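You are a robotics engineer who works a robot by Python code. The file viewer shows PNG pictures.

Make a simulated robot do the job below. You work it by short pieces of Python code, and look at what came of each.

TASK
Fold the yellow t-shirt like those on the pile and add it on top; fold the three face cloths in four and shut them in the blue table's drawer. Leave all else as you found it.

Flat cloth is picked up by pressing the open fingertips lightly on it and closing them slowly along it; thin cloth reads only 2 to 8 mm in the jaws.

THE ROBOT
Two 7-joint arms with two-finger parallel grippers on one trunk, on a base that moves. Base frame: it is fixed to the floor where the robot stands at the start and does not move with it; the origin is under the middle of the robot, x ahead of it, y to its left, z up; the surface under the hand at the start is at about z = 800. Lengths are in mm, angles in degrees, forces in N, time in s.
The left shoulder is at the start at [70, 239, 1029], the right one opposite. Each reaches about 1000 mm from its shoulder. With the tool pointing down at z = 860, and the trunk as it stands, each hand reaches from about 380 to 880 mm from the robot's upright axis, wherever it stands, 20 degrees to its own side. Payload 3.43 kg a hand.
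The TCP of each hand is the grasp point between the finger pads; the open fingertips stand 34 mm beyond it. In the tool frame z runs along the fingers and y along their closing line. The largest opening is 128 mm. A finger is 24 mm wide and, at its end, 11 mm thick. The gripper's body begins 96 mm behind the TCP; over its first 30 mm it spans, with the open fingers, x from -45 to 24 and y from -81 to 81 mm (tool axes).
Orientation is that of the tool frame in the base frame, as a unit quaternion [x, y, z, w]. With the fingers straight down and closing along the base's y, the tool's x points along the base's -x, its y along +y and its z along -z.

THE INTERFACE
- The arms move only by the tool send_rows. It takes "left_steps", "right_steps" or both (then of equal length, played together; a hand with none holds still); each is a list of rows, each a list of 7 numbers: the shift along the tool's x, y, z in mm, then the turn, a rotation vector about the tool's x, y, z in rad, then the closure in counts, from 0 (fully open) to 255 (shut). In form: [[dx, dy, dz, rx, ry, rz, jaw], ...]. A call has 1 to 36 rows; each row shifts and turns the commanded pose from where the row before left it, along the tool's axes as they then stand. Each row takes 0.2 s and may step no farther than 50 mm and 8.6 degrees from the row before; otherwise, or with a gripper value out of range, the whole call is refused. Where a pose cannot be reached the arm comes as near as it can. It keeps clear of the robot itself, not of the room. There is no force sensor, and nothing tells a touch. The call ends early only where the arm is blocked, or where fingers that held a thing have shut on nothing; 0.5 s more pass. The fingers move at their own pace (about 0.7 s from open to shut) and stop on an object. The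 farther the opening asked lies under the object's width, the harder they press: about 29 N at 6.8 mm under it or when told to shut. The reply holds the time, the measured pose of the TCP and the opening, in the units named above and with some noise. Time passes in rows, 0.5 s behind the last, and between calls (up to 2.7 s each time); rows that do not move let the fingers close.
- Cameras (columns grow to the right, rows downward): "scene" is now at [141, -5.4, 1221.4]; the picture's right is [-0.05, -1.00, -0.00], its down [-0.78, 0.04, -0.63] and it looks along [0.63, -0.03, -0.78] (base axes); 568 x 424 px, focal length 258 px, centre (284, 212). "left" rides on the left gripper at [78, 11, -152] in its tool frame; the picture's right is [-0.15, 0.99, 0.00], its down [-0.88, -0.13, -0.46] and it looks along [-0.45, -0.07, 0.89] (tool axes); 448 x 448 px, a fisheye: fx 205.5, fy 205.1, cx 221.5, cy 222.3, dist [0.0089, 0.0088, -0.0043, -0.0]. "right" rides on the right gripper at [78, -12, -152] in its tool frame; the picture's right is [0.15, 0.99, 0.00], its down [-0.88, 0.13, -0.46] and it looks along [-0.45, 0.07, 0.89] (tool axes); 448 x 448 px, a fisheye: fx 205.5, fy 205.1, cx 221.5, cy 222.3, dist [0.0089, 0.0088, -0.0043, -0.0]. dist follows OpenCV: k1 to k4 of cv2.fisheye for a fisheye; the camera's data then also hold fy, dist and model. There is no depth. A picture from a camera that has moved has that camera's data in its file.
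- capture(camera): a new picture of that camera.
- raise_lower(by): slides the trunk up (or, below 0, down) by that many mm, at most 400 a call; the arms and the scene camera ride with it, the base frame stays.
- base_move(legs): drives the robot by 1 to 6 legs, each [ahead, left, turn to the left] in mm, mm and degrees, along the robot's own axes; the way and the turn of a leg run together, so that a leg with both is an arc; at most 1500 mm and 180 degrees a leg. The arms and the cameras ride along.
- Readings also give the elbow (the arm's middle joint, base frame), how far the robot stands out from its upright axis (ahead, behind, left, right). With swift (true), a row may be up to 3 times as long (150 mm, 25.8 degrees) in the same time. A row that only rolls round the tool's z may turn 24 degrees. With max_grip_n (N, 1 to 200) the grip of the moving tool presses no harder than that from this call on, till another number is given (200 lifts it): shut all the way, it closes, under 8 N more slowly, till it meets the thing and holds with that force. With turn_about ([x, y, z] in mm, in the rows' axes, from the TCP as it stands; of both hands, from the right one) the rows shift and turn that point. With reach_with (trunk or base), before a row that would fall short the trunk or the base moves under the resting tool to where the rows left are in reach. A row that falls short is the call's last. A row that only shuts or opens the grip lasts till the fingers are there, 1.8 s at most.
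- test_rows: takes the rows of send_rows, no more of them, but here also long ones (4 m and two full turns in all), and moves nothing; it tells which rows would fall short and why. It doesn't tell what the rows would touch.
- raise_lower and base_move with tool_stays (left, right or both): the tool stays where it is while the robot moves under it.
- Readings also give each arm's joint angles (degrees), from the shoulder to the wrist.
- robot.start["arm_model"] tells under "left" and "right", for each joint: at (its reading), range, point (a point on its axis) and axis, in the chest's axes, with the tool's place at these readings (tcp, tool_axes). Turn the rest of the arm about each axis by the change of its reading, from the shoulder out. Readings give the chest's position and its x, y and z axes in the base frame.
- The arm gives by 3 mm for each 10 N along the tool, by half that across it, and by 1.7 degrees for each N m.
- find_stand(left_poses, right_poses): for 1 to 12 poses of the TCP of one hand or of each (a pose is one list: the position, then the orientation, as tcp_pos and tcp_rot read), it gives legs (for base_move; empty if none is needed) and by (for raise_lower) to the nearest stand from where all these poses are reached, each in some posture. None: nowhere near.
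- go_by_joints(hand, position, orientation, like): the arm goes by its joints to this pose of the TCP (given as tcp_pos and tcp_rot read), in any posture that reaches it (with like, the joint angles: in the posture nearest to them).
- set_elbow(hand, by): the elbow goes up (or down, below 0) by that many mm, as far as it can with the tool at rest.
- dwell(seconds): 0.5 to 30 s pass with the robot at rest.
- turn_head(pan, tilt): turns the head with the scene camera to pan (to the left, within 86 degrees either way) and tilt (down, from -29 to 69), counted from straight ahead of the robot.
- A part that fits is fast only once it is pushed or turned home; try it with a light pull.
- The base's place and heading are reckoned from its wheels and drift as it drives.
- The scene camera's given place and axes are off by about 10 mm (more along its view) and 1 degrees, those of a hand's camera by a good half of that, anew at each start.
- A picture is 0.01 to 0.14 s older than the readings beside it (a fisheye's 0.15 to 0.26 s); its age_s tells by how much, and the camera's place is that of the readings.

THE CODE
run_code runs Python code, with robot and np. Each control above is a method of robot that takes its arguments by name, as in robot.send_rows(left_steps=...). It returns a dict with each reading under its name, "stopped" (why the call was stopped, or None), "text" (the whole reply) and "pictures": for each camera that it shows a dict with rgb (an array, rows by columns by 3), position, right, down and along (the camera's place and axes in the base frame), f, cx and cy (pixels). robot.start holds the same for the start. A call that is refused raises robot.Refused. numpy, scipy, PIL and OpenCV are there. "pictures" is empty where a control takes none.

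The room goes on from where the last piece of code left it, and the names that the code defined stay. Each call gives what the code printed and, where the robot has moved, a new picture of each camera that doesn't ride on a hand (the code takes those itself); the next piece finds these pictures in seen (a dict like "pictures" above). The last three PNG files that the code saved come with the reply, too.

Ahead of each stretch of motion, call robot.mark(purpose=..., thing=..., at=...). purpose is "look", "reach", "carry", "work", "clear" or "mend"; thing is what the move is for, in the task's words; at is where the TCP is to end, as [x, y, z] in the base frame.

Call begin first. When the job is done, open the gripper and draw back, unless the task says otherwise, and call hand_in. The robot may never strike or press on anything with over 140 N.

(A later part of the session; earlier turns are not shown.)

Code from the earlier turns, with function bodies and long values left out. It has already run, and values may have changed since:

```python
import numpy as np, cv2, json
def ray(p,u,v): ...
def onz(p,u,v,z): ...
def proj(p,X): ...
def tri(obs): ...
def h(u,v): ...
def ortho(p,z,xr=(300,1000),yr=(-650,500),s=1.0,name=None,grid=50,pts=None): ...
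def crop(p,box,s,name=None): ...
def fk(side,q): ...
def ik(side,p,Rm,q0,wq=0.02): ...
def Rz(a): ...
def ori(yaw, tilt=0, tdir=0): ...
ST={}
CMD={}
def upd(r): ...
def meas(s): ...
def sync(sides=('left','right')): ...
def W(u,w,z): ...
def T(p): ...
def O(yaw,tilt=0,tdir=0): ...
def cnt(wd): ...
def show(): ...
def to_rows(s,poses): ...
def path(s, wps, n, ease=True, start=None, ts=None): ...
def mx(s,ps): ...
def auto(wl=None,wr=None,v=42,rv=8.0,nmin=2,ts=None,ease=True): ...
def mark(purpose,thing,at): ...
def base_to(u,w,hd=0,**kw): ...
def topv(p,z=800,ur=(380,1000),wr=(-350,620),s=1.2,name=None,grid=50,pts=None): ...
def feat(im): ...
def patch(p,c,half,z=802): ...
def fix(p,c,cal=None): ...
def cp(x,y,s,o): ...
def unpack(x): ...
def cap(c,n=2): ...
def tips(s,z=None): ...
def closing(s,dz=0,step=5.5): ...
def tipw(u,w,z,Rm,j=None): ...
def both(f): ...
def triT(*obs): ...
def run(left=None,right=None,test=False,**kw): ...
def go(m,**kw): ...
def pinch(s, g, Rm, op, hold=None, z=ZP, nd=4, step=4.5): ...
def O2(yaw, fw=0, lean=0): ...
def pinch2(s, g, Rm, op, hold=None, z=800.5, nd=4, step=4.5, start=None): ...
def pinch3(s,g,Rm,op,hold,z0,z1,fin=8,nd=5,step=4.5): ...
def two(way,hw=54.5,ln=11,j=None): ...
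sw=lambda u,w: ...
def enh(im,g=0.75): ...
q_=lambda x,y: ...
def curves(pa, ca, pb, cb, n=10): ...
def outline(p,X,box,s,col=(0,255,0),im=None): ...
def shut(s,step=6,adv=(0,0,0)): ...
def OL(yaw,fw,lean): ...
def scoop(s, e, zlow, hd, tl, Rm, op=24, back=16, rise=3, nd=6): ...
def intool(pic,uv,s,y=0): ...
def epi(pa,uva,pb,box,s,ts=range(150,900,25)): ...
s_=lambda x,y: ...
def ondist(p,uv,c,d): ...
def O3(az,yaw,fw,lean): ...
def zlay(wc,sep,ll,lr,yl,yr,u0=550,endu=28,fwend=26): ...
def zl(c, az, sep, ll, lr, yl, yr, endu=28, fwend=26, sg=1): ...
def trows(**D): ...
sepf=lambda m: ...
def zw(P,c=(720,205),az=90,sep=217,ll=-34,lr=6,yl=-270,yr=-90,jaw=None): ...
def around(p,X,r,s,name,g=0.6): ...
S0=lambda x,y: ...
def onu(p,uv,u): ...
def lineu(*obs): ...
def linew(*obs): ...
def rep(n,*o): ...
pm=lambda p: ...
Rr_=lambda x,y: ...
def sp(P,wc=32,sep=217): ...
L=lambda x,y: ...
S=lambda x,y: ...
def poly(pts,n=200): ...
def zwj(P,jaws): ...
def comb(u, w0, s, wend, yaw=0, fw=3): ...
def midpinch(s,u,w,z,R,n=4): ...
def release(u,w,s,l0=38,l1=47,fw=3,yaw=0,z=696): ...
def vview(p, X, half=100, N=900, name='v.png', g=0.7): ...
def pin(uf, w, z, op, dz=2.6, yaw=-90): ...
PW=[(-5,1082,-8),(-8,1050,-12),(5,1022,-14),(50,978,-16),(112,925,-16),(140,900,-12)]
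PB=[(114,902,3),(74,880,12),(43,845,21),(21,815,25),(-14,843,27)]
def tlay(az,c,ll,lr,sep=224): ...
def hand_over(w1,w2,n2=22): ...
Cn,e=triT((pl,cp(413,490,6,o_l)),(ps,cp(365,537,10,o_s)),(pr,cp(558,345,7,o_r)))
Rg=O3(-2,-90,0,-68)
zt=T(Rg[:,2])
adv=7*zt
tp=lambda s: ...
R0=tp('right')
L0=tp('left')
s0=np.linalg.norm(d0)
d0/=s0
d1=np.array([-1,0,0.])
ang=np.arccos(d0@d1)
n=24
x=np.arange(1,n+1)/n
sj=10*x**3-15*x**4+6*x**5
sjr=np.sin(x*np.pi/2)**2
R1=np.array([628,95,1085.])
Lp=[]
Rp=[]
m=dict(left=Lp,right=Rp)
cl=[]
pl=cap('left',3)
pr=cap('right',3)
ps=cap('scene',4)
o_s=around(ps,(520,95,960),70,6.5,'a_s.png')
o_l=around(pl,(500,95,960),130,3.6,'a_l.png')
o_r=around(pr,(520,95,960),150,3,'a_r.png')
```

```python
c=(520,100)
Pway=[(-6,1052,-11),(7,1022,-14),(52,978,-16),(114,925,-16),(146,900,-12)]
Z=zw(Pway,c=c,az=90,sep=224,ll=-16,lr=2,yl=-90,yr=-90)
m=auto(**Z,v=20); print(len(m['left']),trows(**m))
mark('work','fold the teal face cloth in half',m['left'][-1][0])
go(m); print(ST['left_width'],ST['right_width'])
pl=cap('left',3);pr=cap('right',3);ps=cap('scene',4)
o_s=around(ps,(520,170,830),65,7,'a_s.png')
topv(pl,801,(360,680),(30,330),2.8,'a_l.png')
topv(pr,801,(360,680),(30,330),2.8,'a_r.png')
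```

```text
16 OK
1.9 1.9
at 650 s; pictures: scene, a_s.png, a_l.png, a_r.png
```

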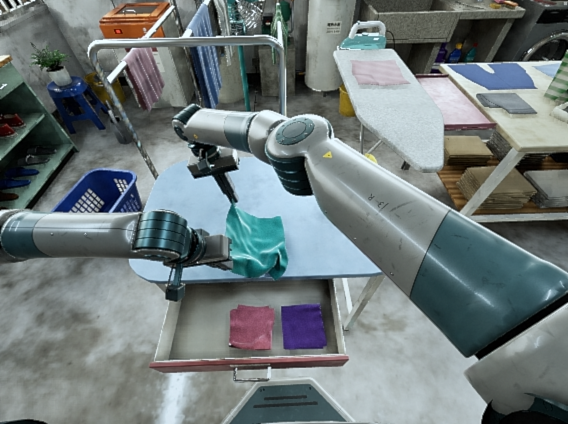

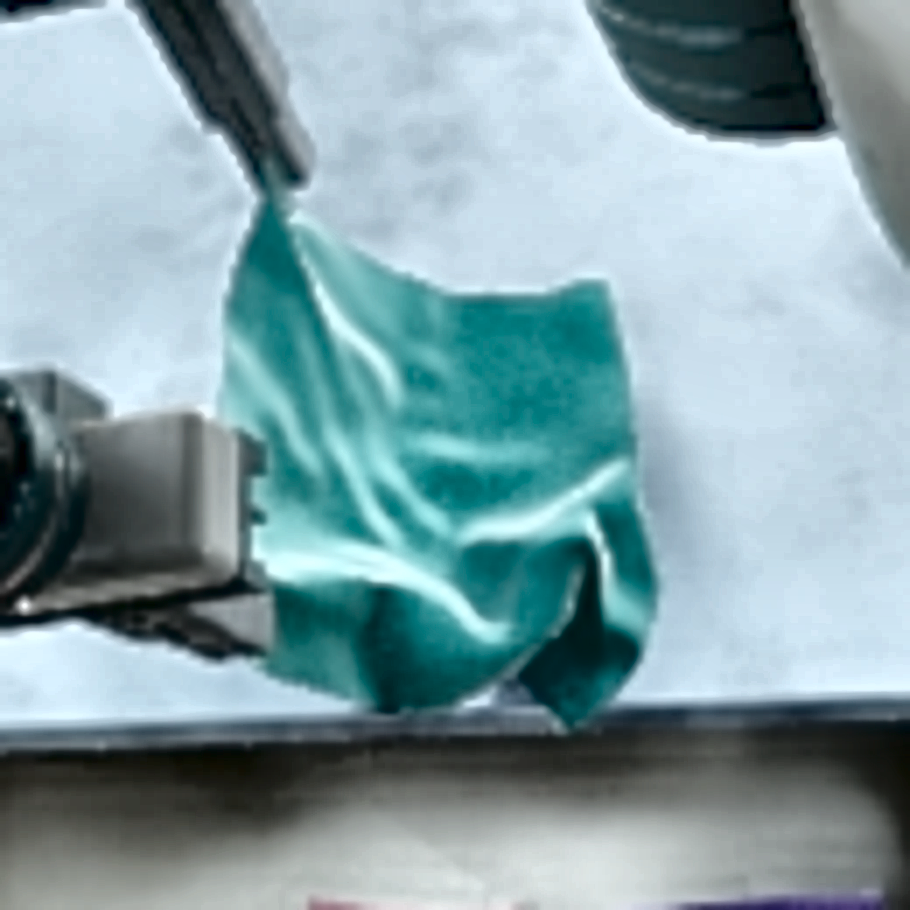

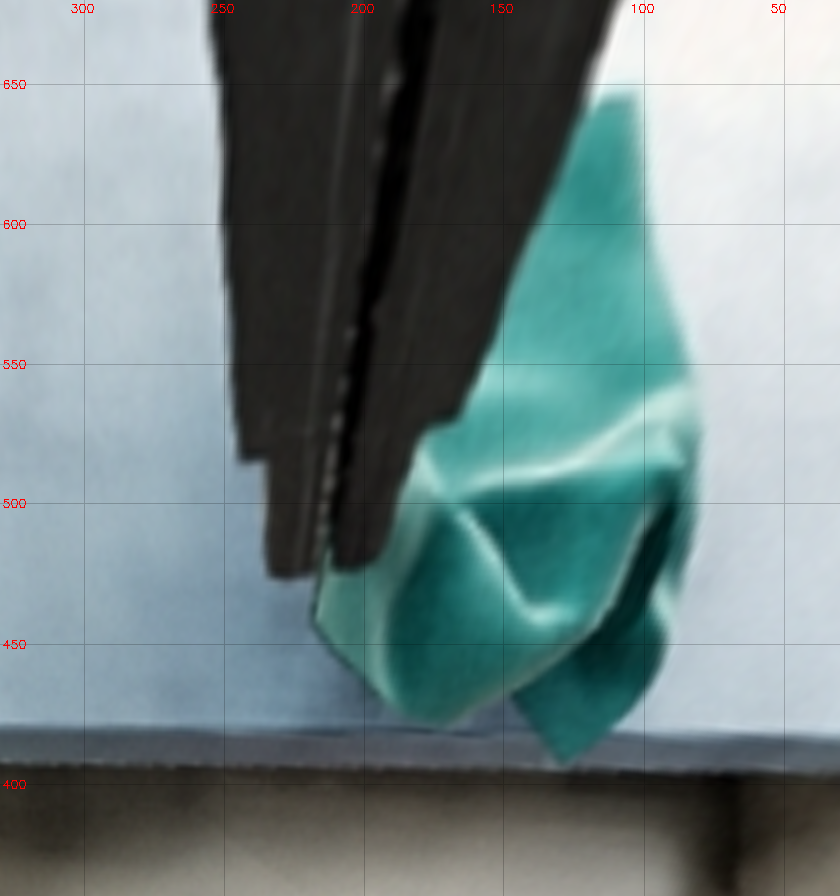

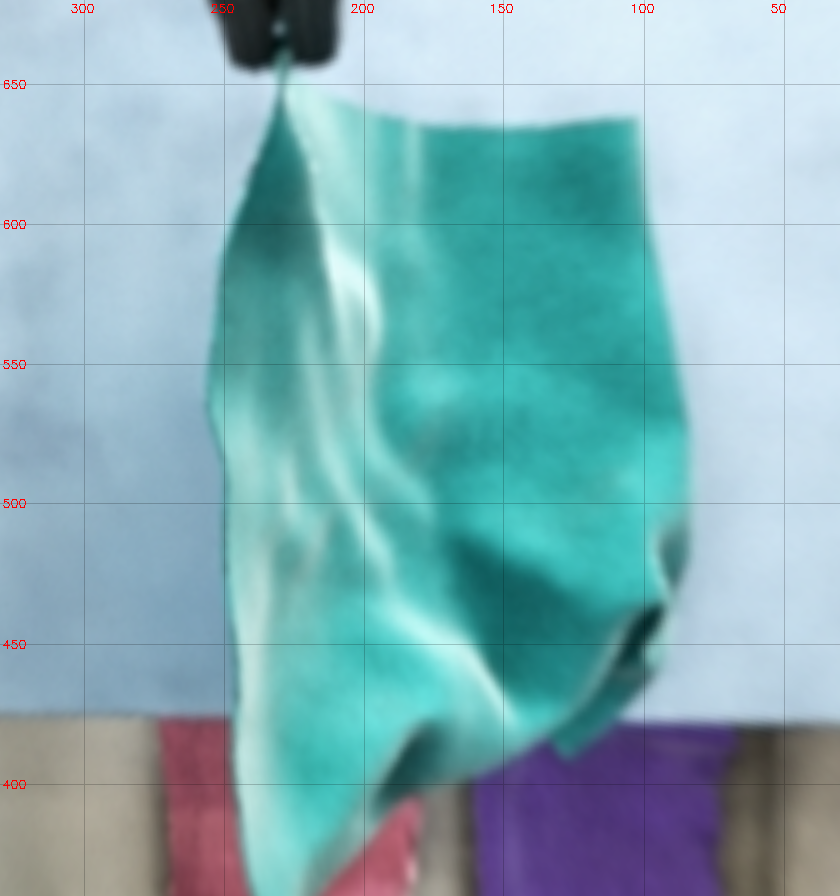

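```python
def zr(P,cw,sep=224,ll=-16,lr=-4,cu=520,az=90):
    # lay toward -w: d counted toward -w from cw
    return zw([(-d,z,-fw) for d,z,fw in P],c=(cu,cw),az=az,sep=sep,ll=ll,lr=lr,yl=-90,yr=-90)
Z=zr([(-60,945,8),(-25,1020,0),(-5,1085,-8)],160)
m=auto(**Z,v=22); print(len(m['left']))
for cw,ll,lr in[(160,-16,-4),(175,-14,-6),(150,-12,-4)]:
    Z2=zr(PW[1:]+PB,cw,ll=ll,lr=lr)
    mm=dict(left=m['left']+path('left',Z2['wl'],26,start=m['left'][-1]),right=m['right']+path('right',Z2['wr'],26,start=m['right'][-1]))
    print(cw,ll,lr,trows(**mm))
```

```text
12
160 -16 -4 OK
175 -14 -6 OK
150 -12 -4 OK
at 650 s; pictures: scene
```

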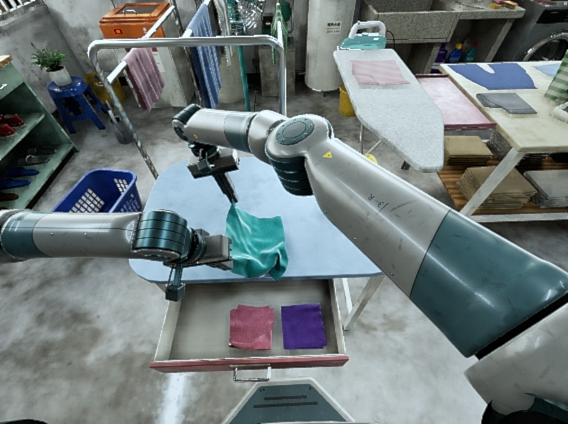

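```python
Z=zr([(-45,945,8),(-18,1020,0),(-8,1082,-8)],175,lr=-4)
m=auto(**Z,v=22); mark('mend','lift the teal face cloth to lay it anew',m['left'][-1][0]); go(m); upd(robot.dwell(seconds=2))
pl=cap('left',3);pr=cap('right',3);ps=cap('scene',4)
o_s=around(ps,(520,183,930),70,6.5,'a_s.png')
o_l=around(pl,(480,183,930),100,4.6,'a_l.png')
o_r=around(pr,(520,183,960),130,3.5,'a_r.png')
```

```text
at 656 s; pictures: scene, a_s.png, a_l.png, a_r.png
```

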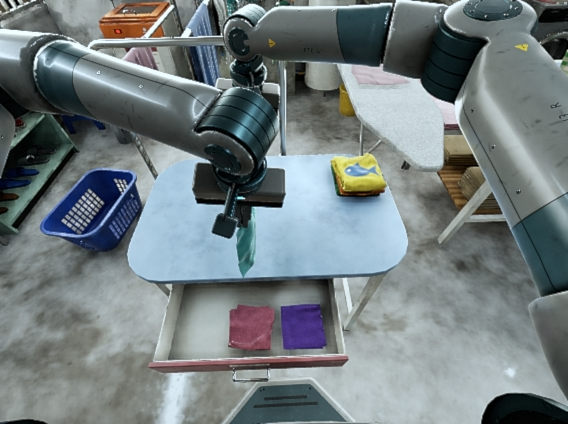

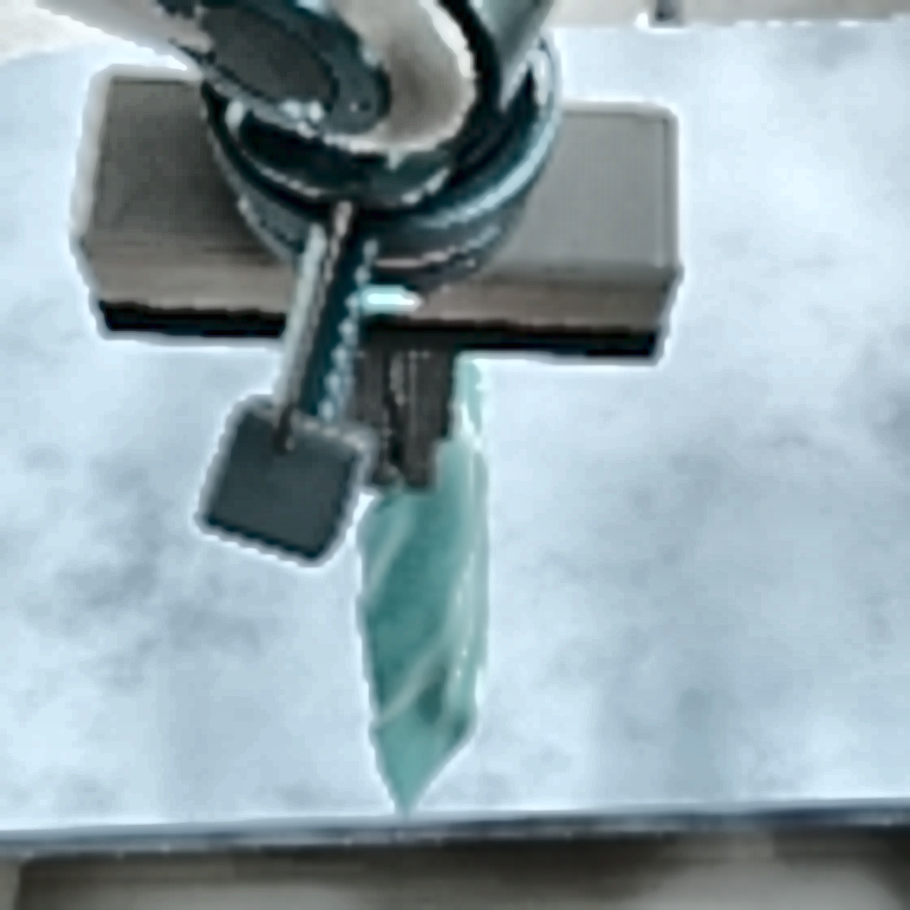

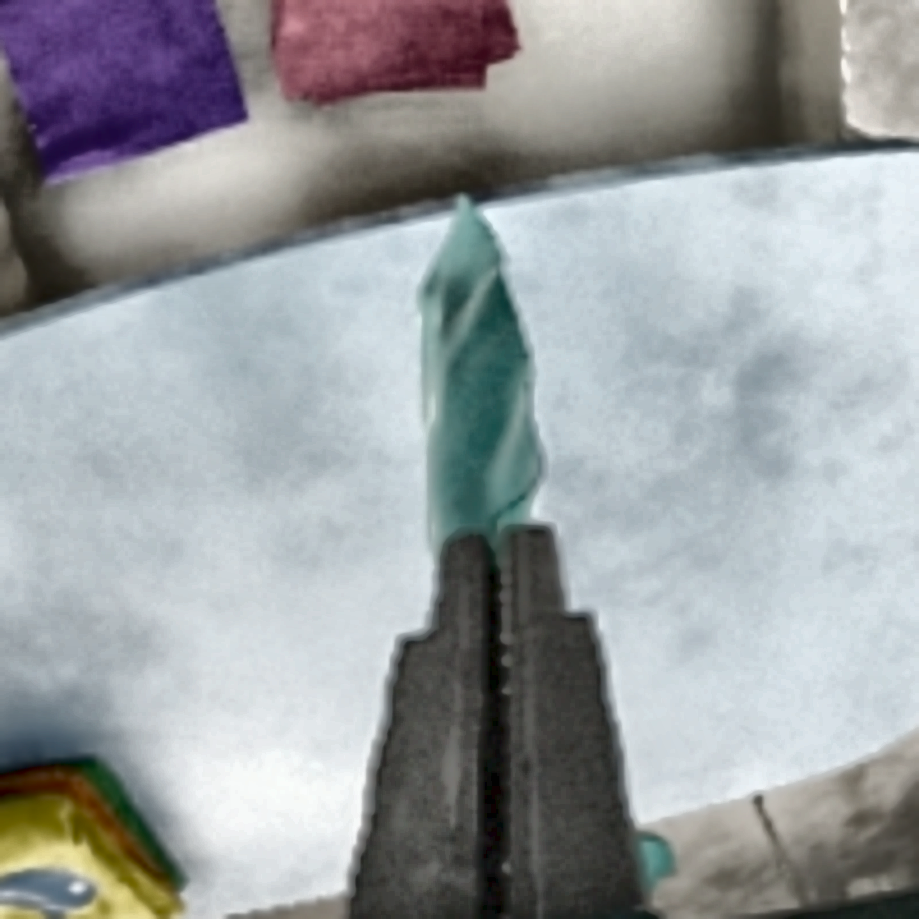

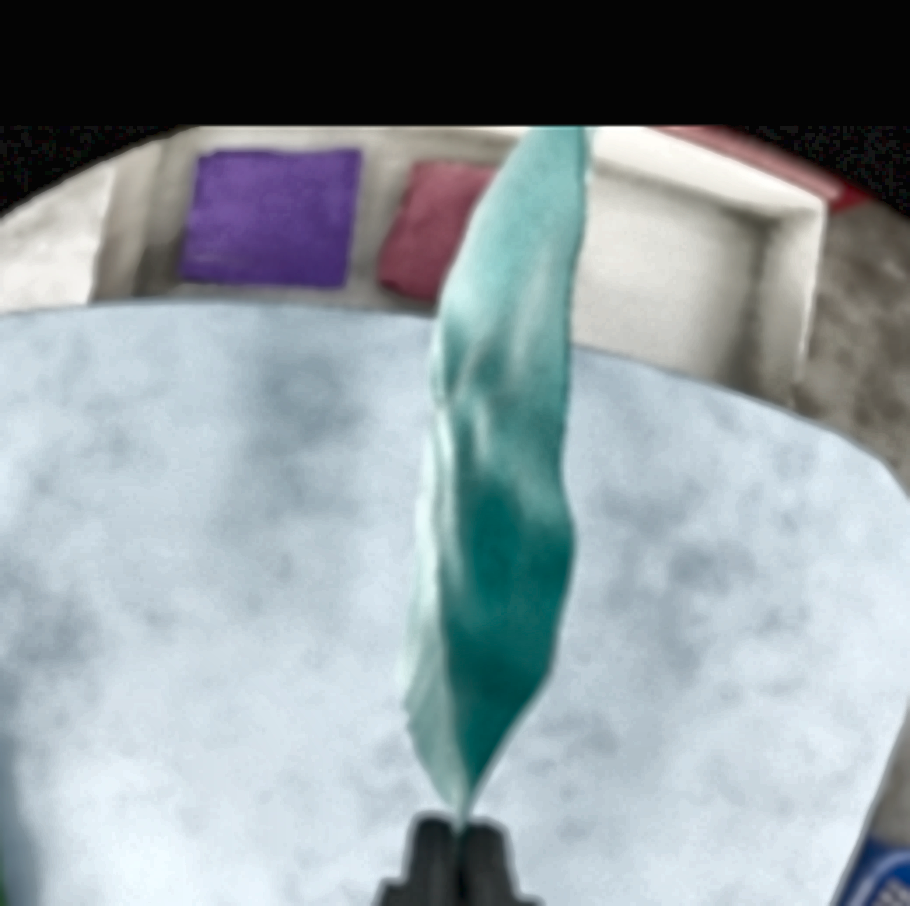

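```python
Z=zr([(-2,1050,-11),(16,1024,-14),(66,982,-16),(126,928,-16),(158,900,-12)],180,ll=-14,lr=-2)
m=auto(**Z,v=22); print(len(m['left']),trows(**m))
mark('work','fold the teal face cloth in half',m['left'][-1][0])
go(m); print(ST['left_width'],ST['right_width'])
pl=cap('left',3);pr=cap('right',3);ps=cap('scene',4)
o_s=around(ps,(520,110,830),65,7,'a_s.png')
topv(pl,801,(360,680),(-40,260),2.8,'a_l.png')
topv(pr,801,(360,680),(-40,260),2.8,'a_r.png')
```

```text
15 OK
1.9 1.9
at 660 s; pictures: scene, a_s.png, a_l.png, a_r.png
```

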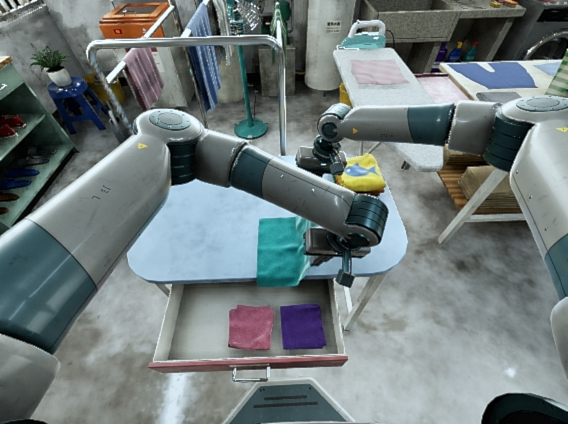

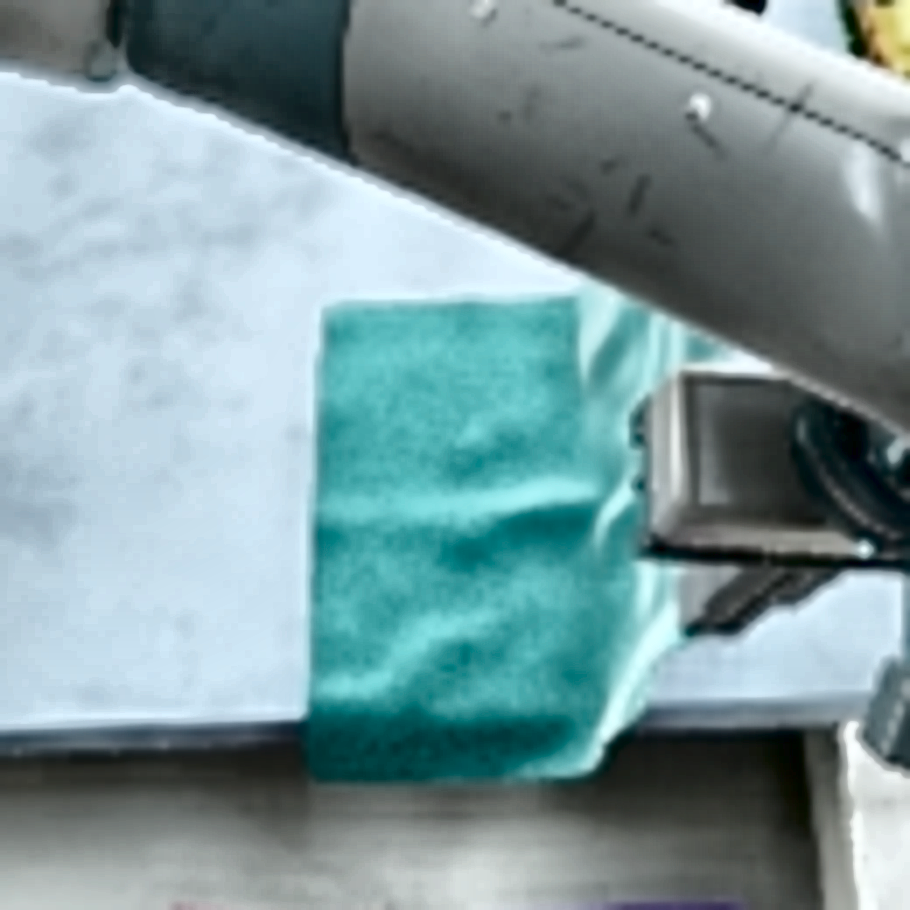

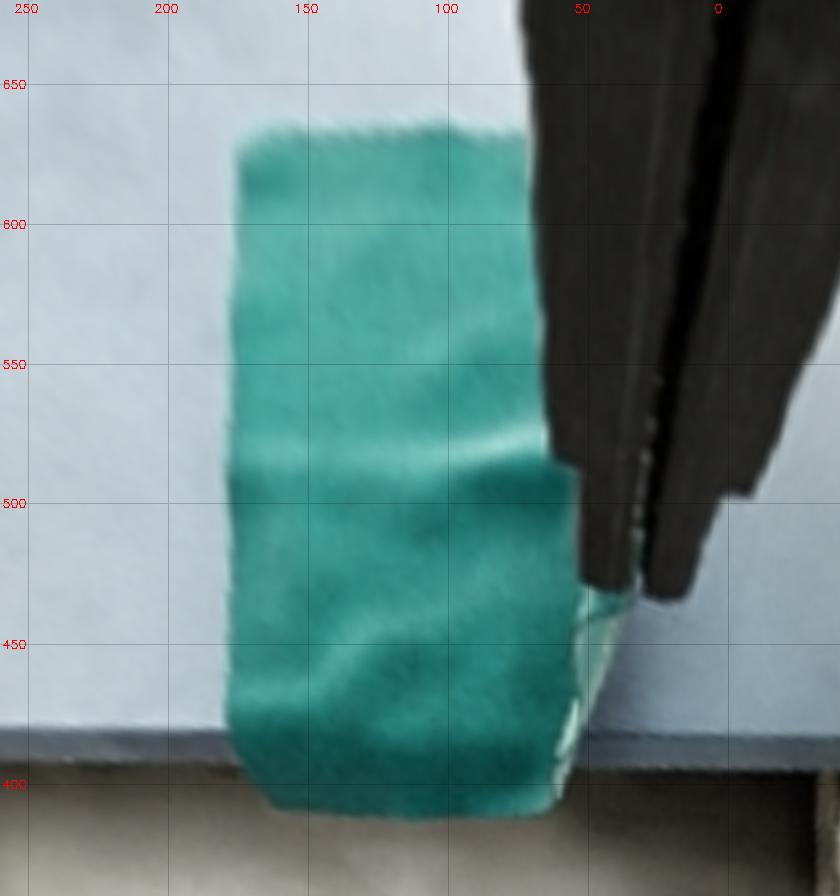

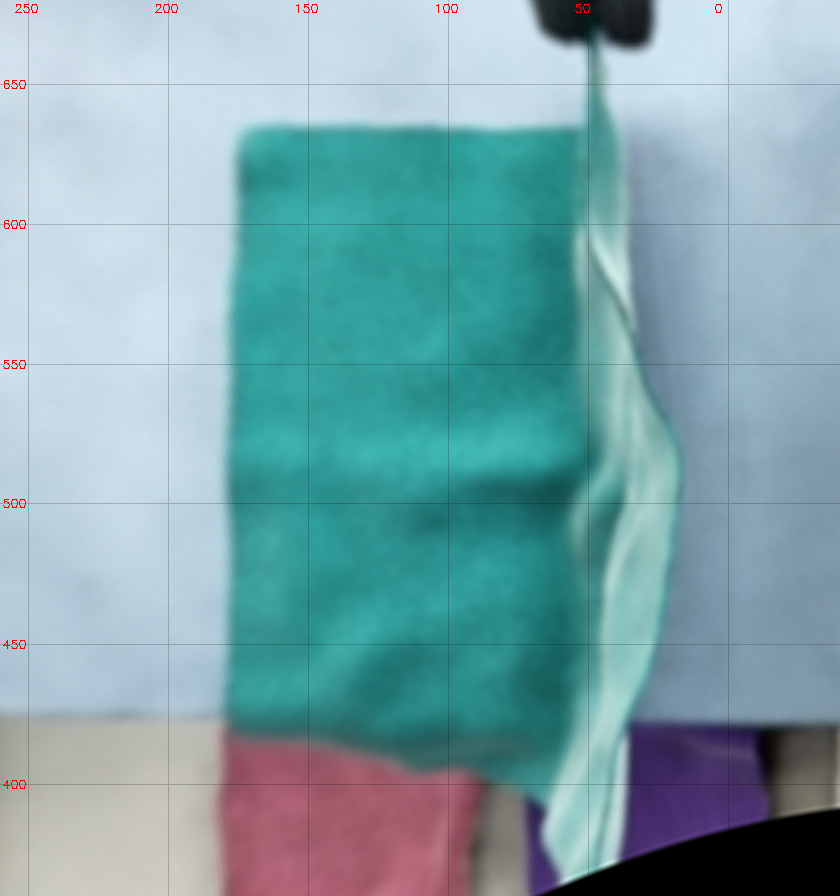

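```python
Z=zr([(114,902,3),(74,880,12),(43,845,21),(21,815,25)],177,ll=-14,lr=-1,cu=518.5,az=89.3,sep=225)
m=auto(**Z,v=18); print(len(m['left']),trows(**m))
go(m); print(ST['left_width'],ST['right_width'])
pl=cap('left',3);pr=cap('right',3);ps=cap('scene',4)
o_s=around(ps,(520,120,810),65,7,'a_s.png')
topv(pl,803,(360,680),(-40,260),2.8,'a_l.png')
topv(pr,803,(360,680),(-40,260),2.8,'a_r.png')
```

```text
16 OK
1.9 1.9
at 665 s; pictures: scene, a_s.png, a_l.png, a_r.png
```

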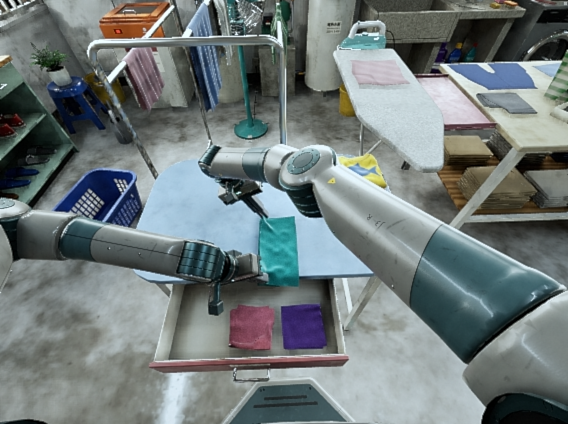

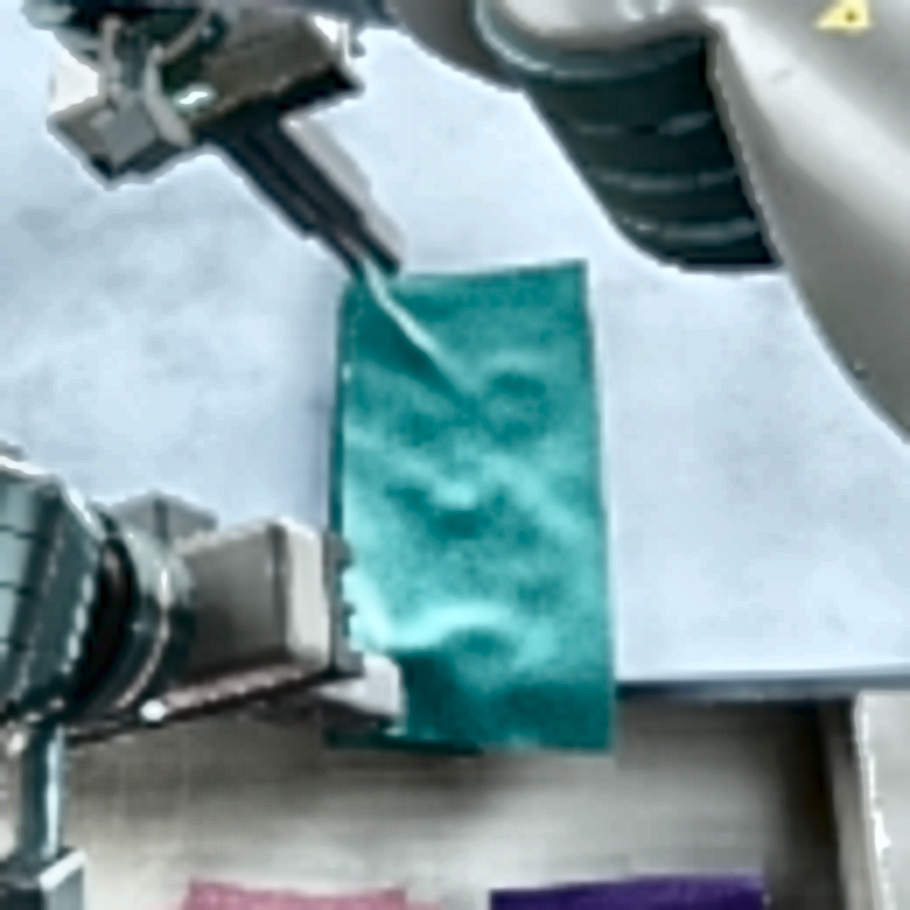

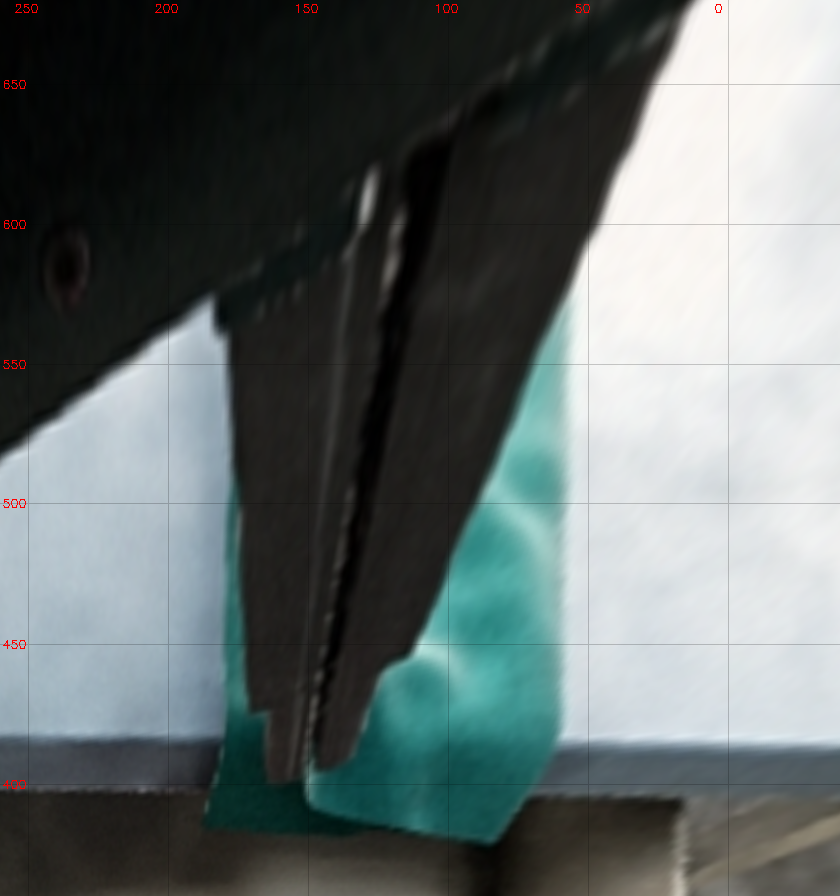

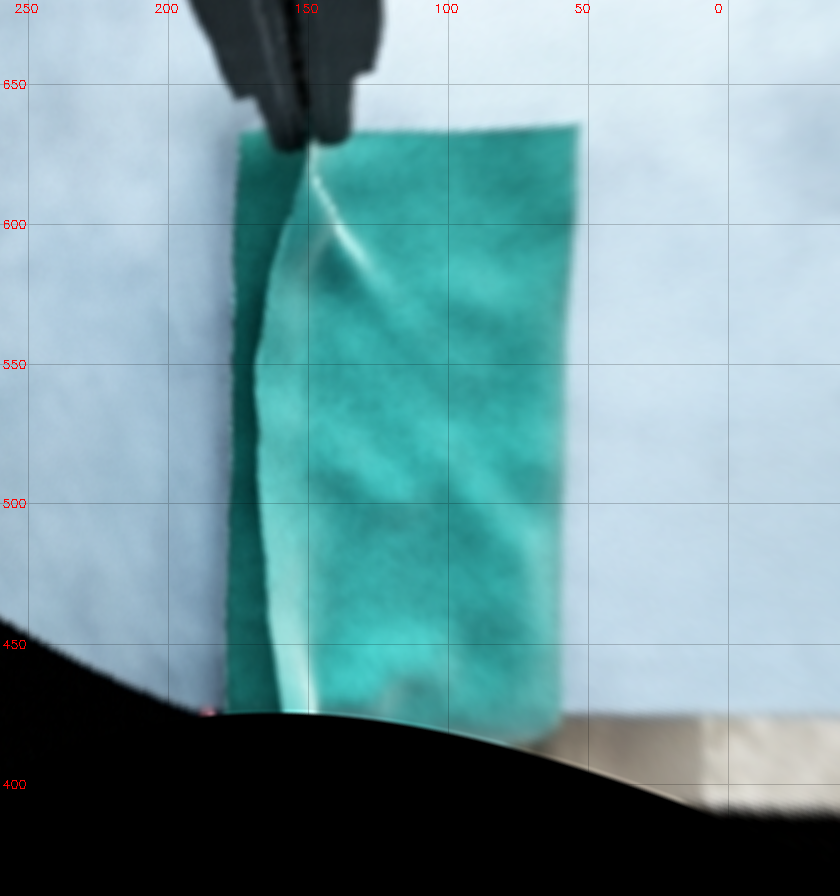

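```python
Z=zr([(17,815,26),(14,815,27),(13,817,27),(10,820,28),(5,823,28),(-4,829,28),(-15,843,27)],177,ll=-14,lr=-1,cu=518.5,az=89.3,sep=226)
jw=[255,255,cnt(10),cnt(18),cnt(18),cnt(18),cnt(18)]
m1=dict(left=[(a,b,j) for (a,b,_),j in zip(Z['wl'],jw)],right=[(a,b,j) for (a,b,_),j in zip(Z['wr'],jw)])
print(trows(**m1))
mark('clear','teal face cloth',m1['left'][-1][0])
go(m1)
pl=cap('left',3);pr=cap('right',3);ps=cap('scene',4)
o_s=around(ps,(520,120,810),65,7,'a_s.png')
o_l=around(pl,(420,130,800),100,4.6,'a_l.png')
topv(pr,803,(360,680),(-40,260),2.8,'a_r.png')
```

```text
right hand would fall short: row 4, 5, 6 (row 4: the arm would meet the robot's body; short by 4.0 mm and 1.0 degrees; the last pose is in reach with the trunk moved by -50.0 mm; with reach_with the robot looks for a place from wh
right hand would fall short: row 4, 5, 6 (row 4: the arm would meet the robot's body; short by 4.0 mm and 1.0 degrees; the last pose is in reach with the trunk moved by -50.0 mm; with reach_with the robot looks for a place from which the rows are in reach)
Traceback (most recent call last):
  File "code241", line 6, in <module>
    go(m1)
    ~~^^^^
  File "code18", line 24, in go
    if not run(**m,test=True): raise RuntimeError('not in reach')
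                               ^^^^^^^^^^^^^^^^^^^^^^^^^^^^^^^^^^
RuntimeError: not in reach
at 665 s; pictures: scene
```

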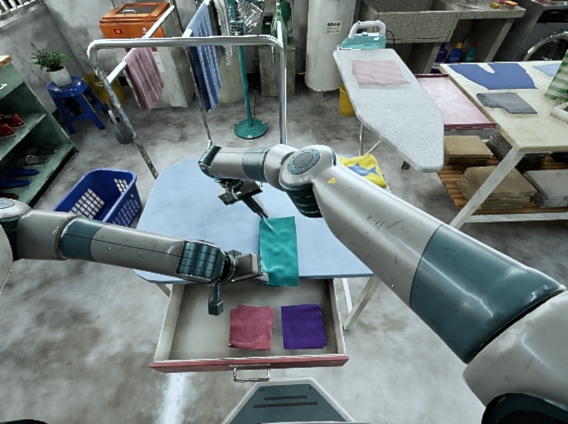

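```python
Zr=zr([(17,815,24),(14,815,23),(13,817,23),(10,820,22),(5,823,21),(-4,829,19),(-15,843,16)],177,ll=-14,lr=-1,cu=518.5,az=89.3,sep=226)
m1['right']=[(a,b,j) for (a,b,_),j in zip(Zr['wr'],jw)]
print(trows(**m1)); go(m1)
pl=cap('left',3);pr=cap('right',3);ps=cap('scene',4)
o_s=around(ps,(520,120,810),65,7,'a_s.png')
o_l=around(pl,(420,130,800),100,4.6,'a_l.png')
topv(pr,803,(360,680),(-40,260),2.8,'a_r.png')
```

```text
OK
at 667 s; pictures: scene, a_s.png, a_l.png, a_r.png
```

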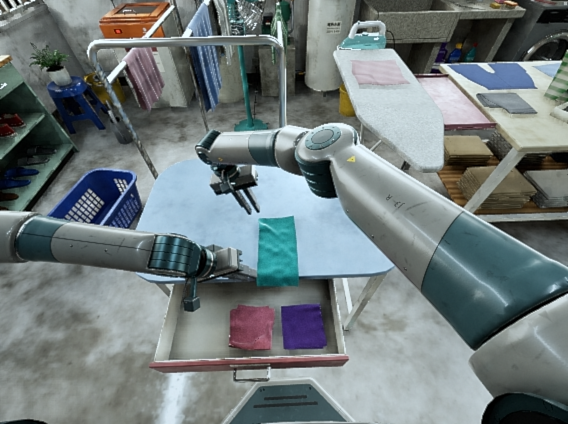

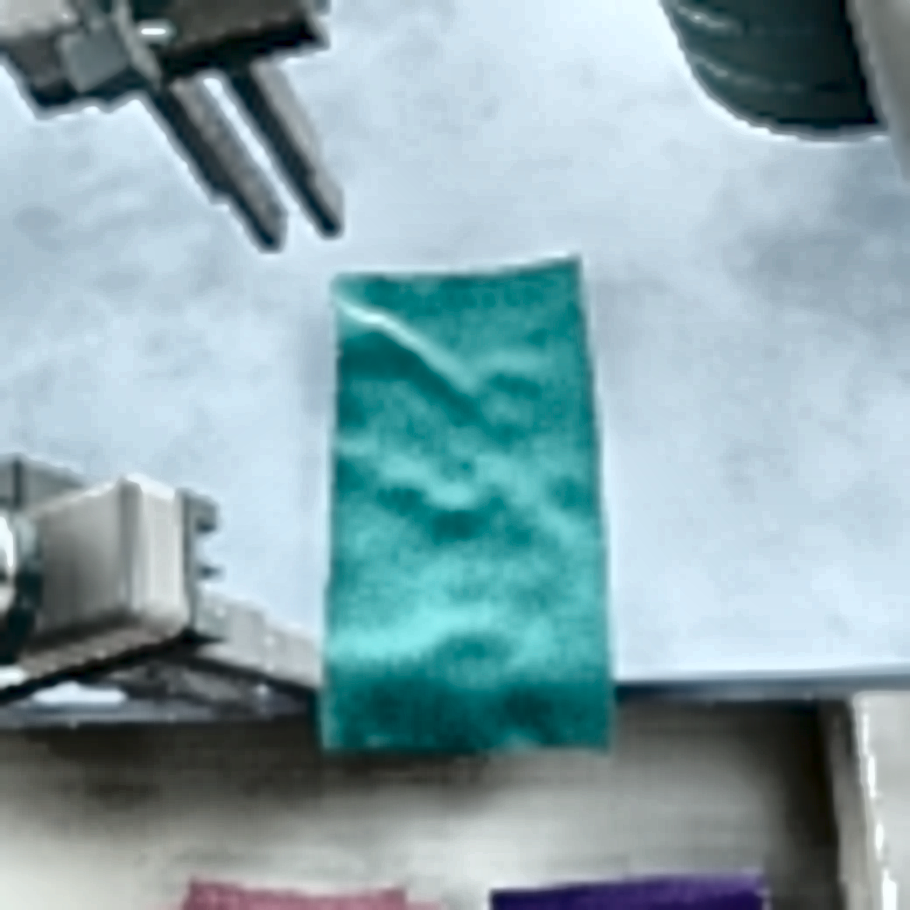

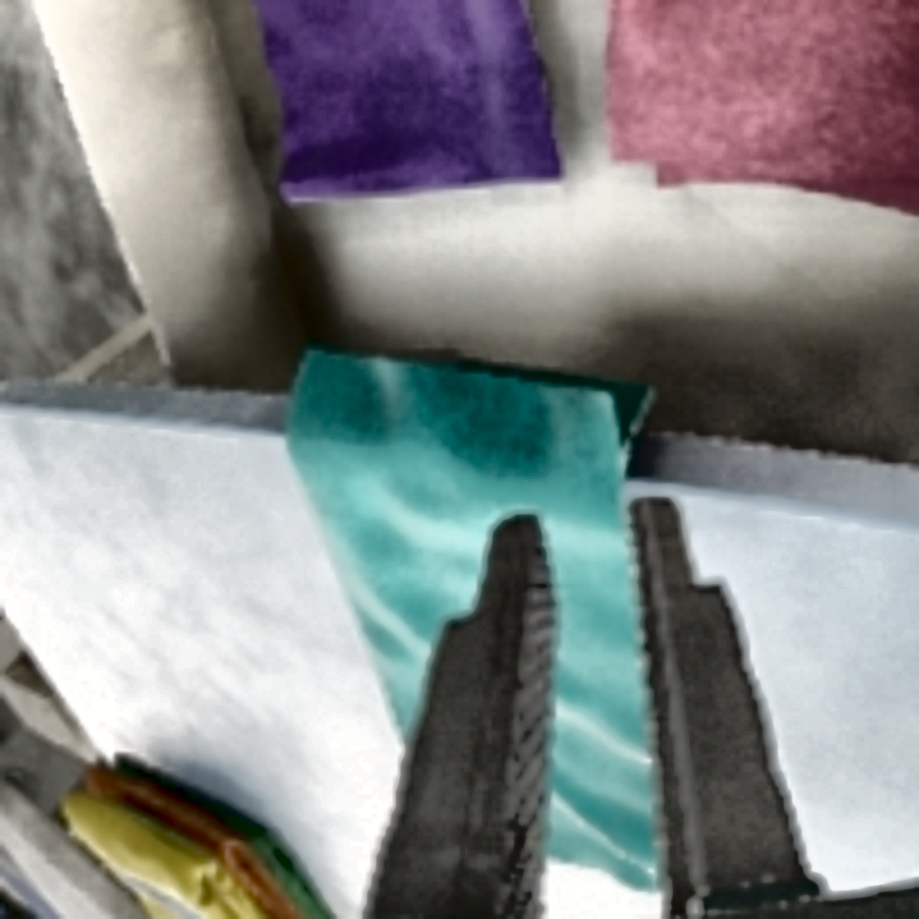

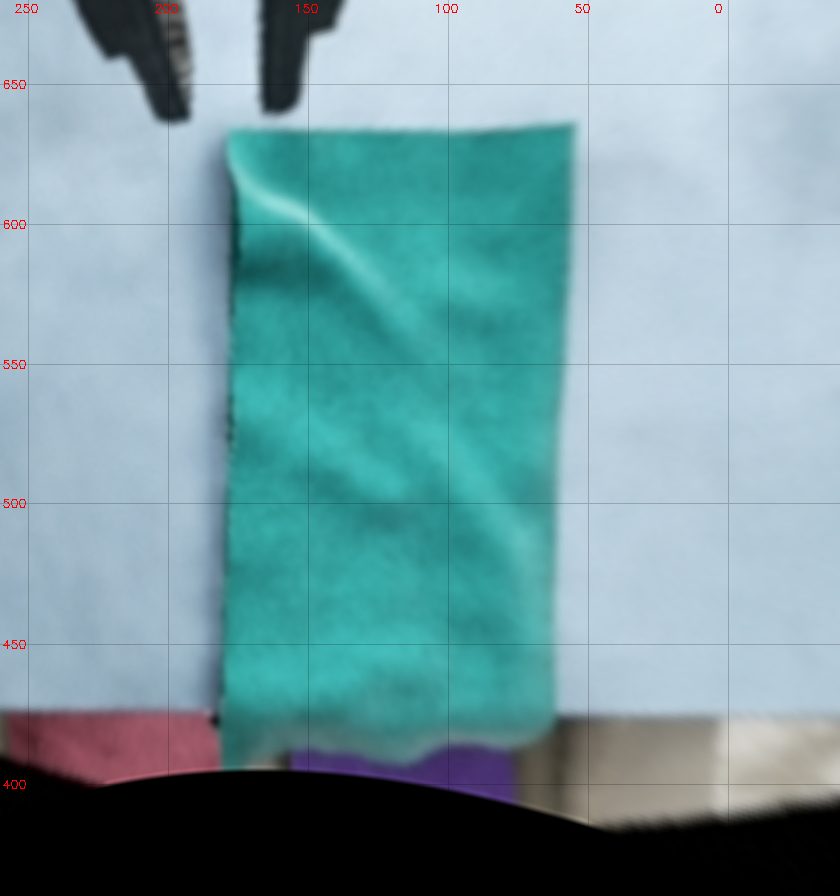

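```python
print('right corner',triT((pl,cp(307,348,4.6,o_l)),(ps,cp(610,750,7,o_s))))
print('left lower',triT((pl,cp(652,388,4.6,o_l)),(ps,cp(325,748,7,o_s))),'left top',triT((pl,cp(612,392,4.6,o_l)),(ps,cp(322,745,7,o_s))))
for z in(775,785,795): print(z,'mid',T(onz(pl,*cp(465,362,4.6,o_l),z)).round(),T(onz(ps,*cp(467,750,7,o_s),z)).round())
print('edge top',T(onz(pl,*cp(250,432,4.6,o_l),800)).round(),T(onz(pl,*cp(720,495,4.6,o_l),800)).round())
print('edge bottom',[T(onz(pl,*cp(720,440,4.6,o_l),z)).round() for z in(770,775,780)])
for fw,ln in[(80,0),(80,-15),(70,0),(70,-15),(88,-20)]:
    Re=O3(-ln*-1 if False else ln,-90,fw,0)
    wl=[tipw(385,200,862,O2(-35,30,-22),cnt(36)),tipw(365,140,815,O3(ln,-85,fw-8,-3),cnt(54)),tipw(385,120,792,Re,cnt(54)),tipw(419,119,792,Re)]
    wr=[tipw(615,170,885,O3(90,-90,-8,0),cnt(20)),tipw(570,20,940,O2(-5,0,0)),tipw(450,-220,930,O2(-15,5,0))]
    mm=auto(wl=wl,wr=wr,v=45,rv=8); print(fw,ln,len(mm['left']),trows(**mm)[:160])
```

```text
right corner (array([395.,  62., 780.]), [0.2, 0.2])
left lower (array([404., 181., 776.]), [0.3, 0.3]) left top (array([395., 180., 797.]), [1.1, 1.1])
775 mid [401. 120. 775.] [400. 121. 775.]
785 mid [395. 128. 785.] [396. 121. 785.]
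795 mid [389. 136. 795.] [392. 121. 795.]
edge top [417.  43. 800.] [419. 207. 800.]
edge bottom [array([423., 197., 770.]), array([420., 199., 775.]), array([416., 201., 780.])]
80 0 20 OK
80 -15 21 OK
70 0 20 OK
70 -15 20 OK
88 -20 22 OK
at 667 s; pictures: scene
```

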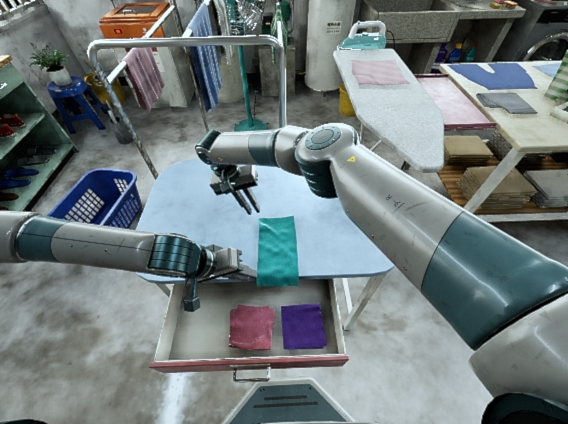

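```python
def bodypts():
    P=[]
    for x in(-45,-10,24):
        for y in np.linspace(-81,81,7):
            for z in(-96,-115,-135,-155): P.append((x,y,z))
    for a in np.linspace(0,2*np.pi,12,endpoint=False):
        for z in(-160,-190,-220,-250,-280): P.append((52*np.cos(a),52*np.sin(a),z))
    for x in(55,100):
        for y in(-12,34):
            for z in(-130,-175): P.append((x,y,z))
    return np.array(P,float)
BP=bodypts()
def fingerpts(j):
    wd=128*(1-j/255)/2
    return np.array([(x,s*(wd+t),z) for x in(-12,12) for s in(-1,1) for z,t in[(34,0),(34,11),(8,13),(5,20),(-25,22),(-55,24),(-90,28)]])
BOX=dict(front=([200,-60,640],[226,452,773]),lwall=([222,438,660],[440,448,762]),rwall=([215,-54,660],[440,-42,762]),table=([419,-310,775],[965,580,800]),floor=([222,-42,660],[600,438,676]))
def clear(rows,boxes=BOX):
    out={}
    for k,(lo,hi) in boxes.items():
        best=(1e9,0,'')
        for i,(p,Rm,j) in enumerate(rows):
            for nm,Q in(('body',BP),('fing',fingerpts(j))):
                X=T(p+Q@Rm.T); d=np.linalg.norm(np.maximum(np.maximum(np.array(lo)-X,X-np.array(hi)),0),axis=1).min()
                if d<best[0]: best=(round(d),i,nm)
        out[k]=best
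    return out
Re=O2(-90,66,0); nn=np.array([np.cos(np.radians(66)),0,np.sin(np.radians(66))]); wc=120.5
lp=lambda u,z,op:tipw(*(np.array([u,wc,z])+nn*op/2),Re,cnt(op))
wl=[tipw(388,190,862,O2(-35,30,-20),cnt(36)),tipw(370,135,828,O2(-83,58,-4),cnt(52)),lp(378,778,52)]
wr=[tipw(615,170,885,O3(90,-90,-8,0),cnt(20)),tipw(570,20,940,O2(-5,0,0)),tipw(450,-220,930,O2(-15,5,0))]
m=auto(wl=wl,wr=wr,v=45,rv=8); ins=path('left',[lp(415,761.5,52)],4,start=m['left'][-1])
print(len(m['left']),trows(left=m['left']+ins,right=m['right']),clear(m['left']+ins))
```

```text
18 OK {'front': (12, 20, 'body'), 'lwall': (193, 0, 'body'), 'rwall': (118, 21, 'body'), 'table': (9, 21, 'fing'), 'floor': (75, 21, 'fing')}
at 667 s; pictures: scene
```

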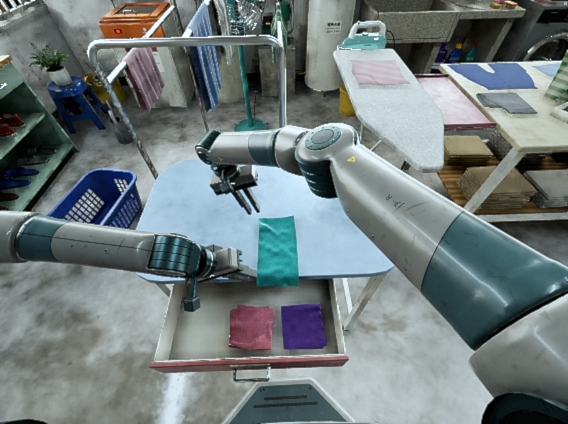

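```python
Re=O2(-90,64,0); nn=np.array([np.cos(np.radians(64)),0,np.sin(np.radians(64))])
wl=[tipw(388,190,862,O2(-35,30,-20),cnt(36)),tipw(370,135,830,O2(-83,57,-4),cnt(52)),lp(378,780,52)]
m=auto(wl=wl,wr=wr,v=45,rv=8); print(clear(m['left']))
mark('reach','teal face cloth, end of the strip',lp(415,762,52)[0])
go(m)
pl=cap('left',3);pr=cap('right',4);ps=cap('scene',4)
o_l=around(pl,(410,120,790),90,5,'a_l.png')
o_r=around(pr,(410,120,790),40,11,'a_r.png')
o_s=around(ps,(410,120,790),40,11,'a_s.png')
print(np.round(tips('left'),1),ST['left_width'],T(pr['position']))
```

```text
{'front': (18, 17, 'body'), 'lwall': (193, 0, 'body'), 'rwall': (120, 17, 'body'), 'table': (32, 17, 'fing'), 'floor': (94, 17, 'fing')}
[[378.  107.5 780.3]
 [400.8 107.5 826.8]
 [377.8 131.5 780.4]
 [400.7 131.5 826.8]] 51.8 [ 358.69354391 -212.16637927 1101.23599876]
at 672 s; pictures: scene, a_l.png, a_r.png, a_s.png
```

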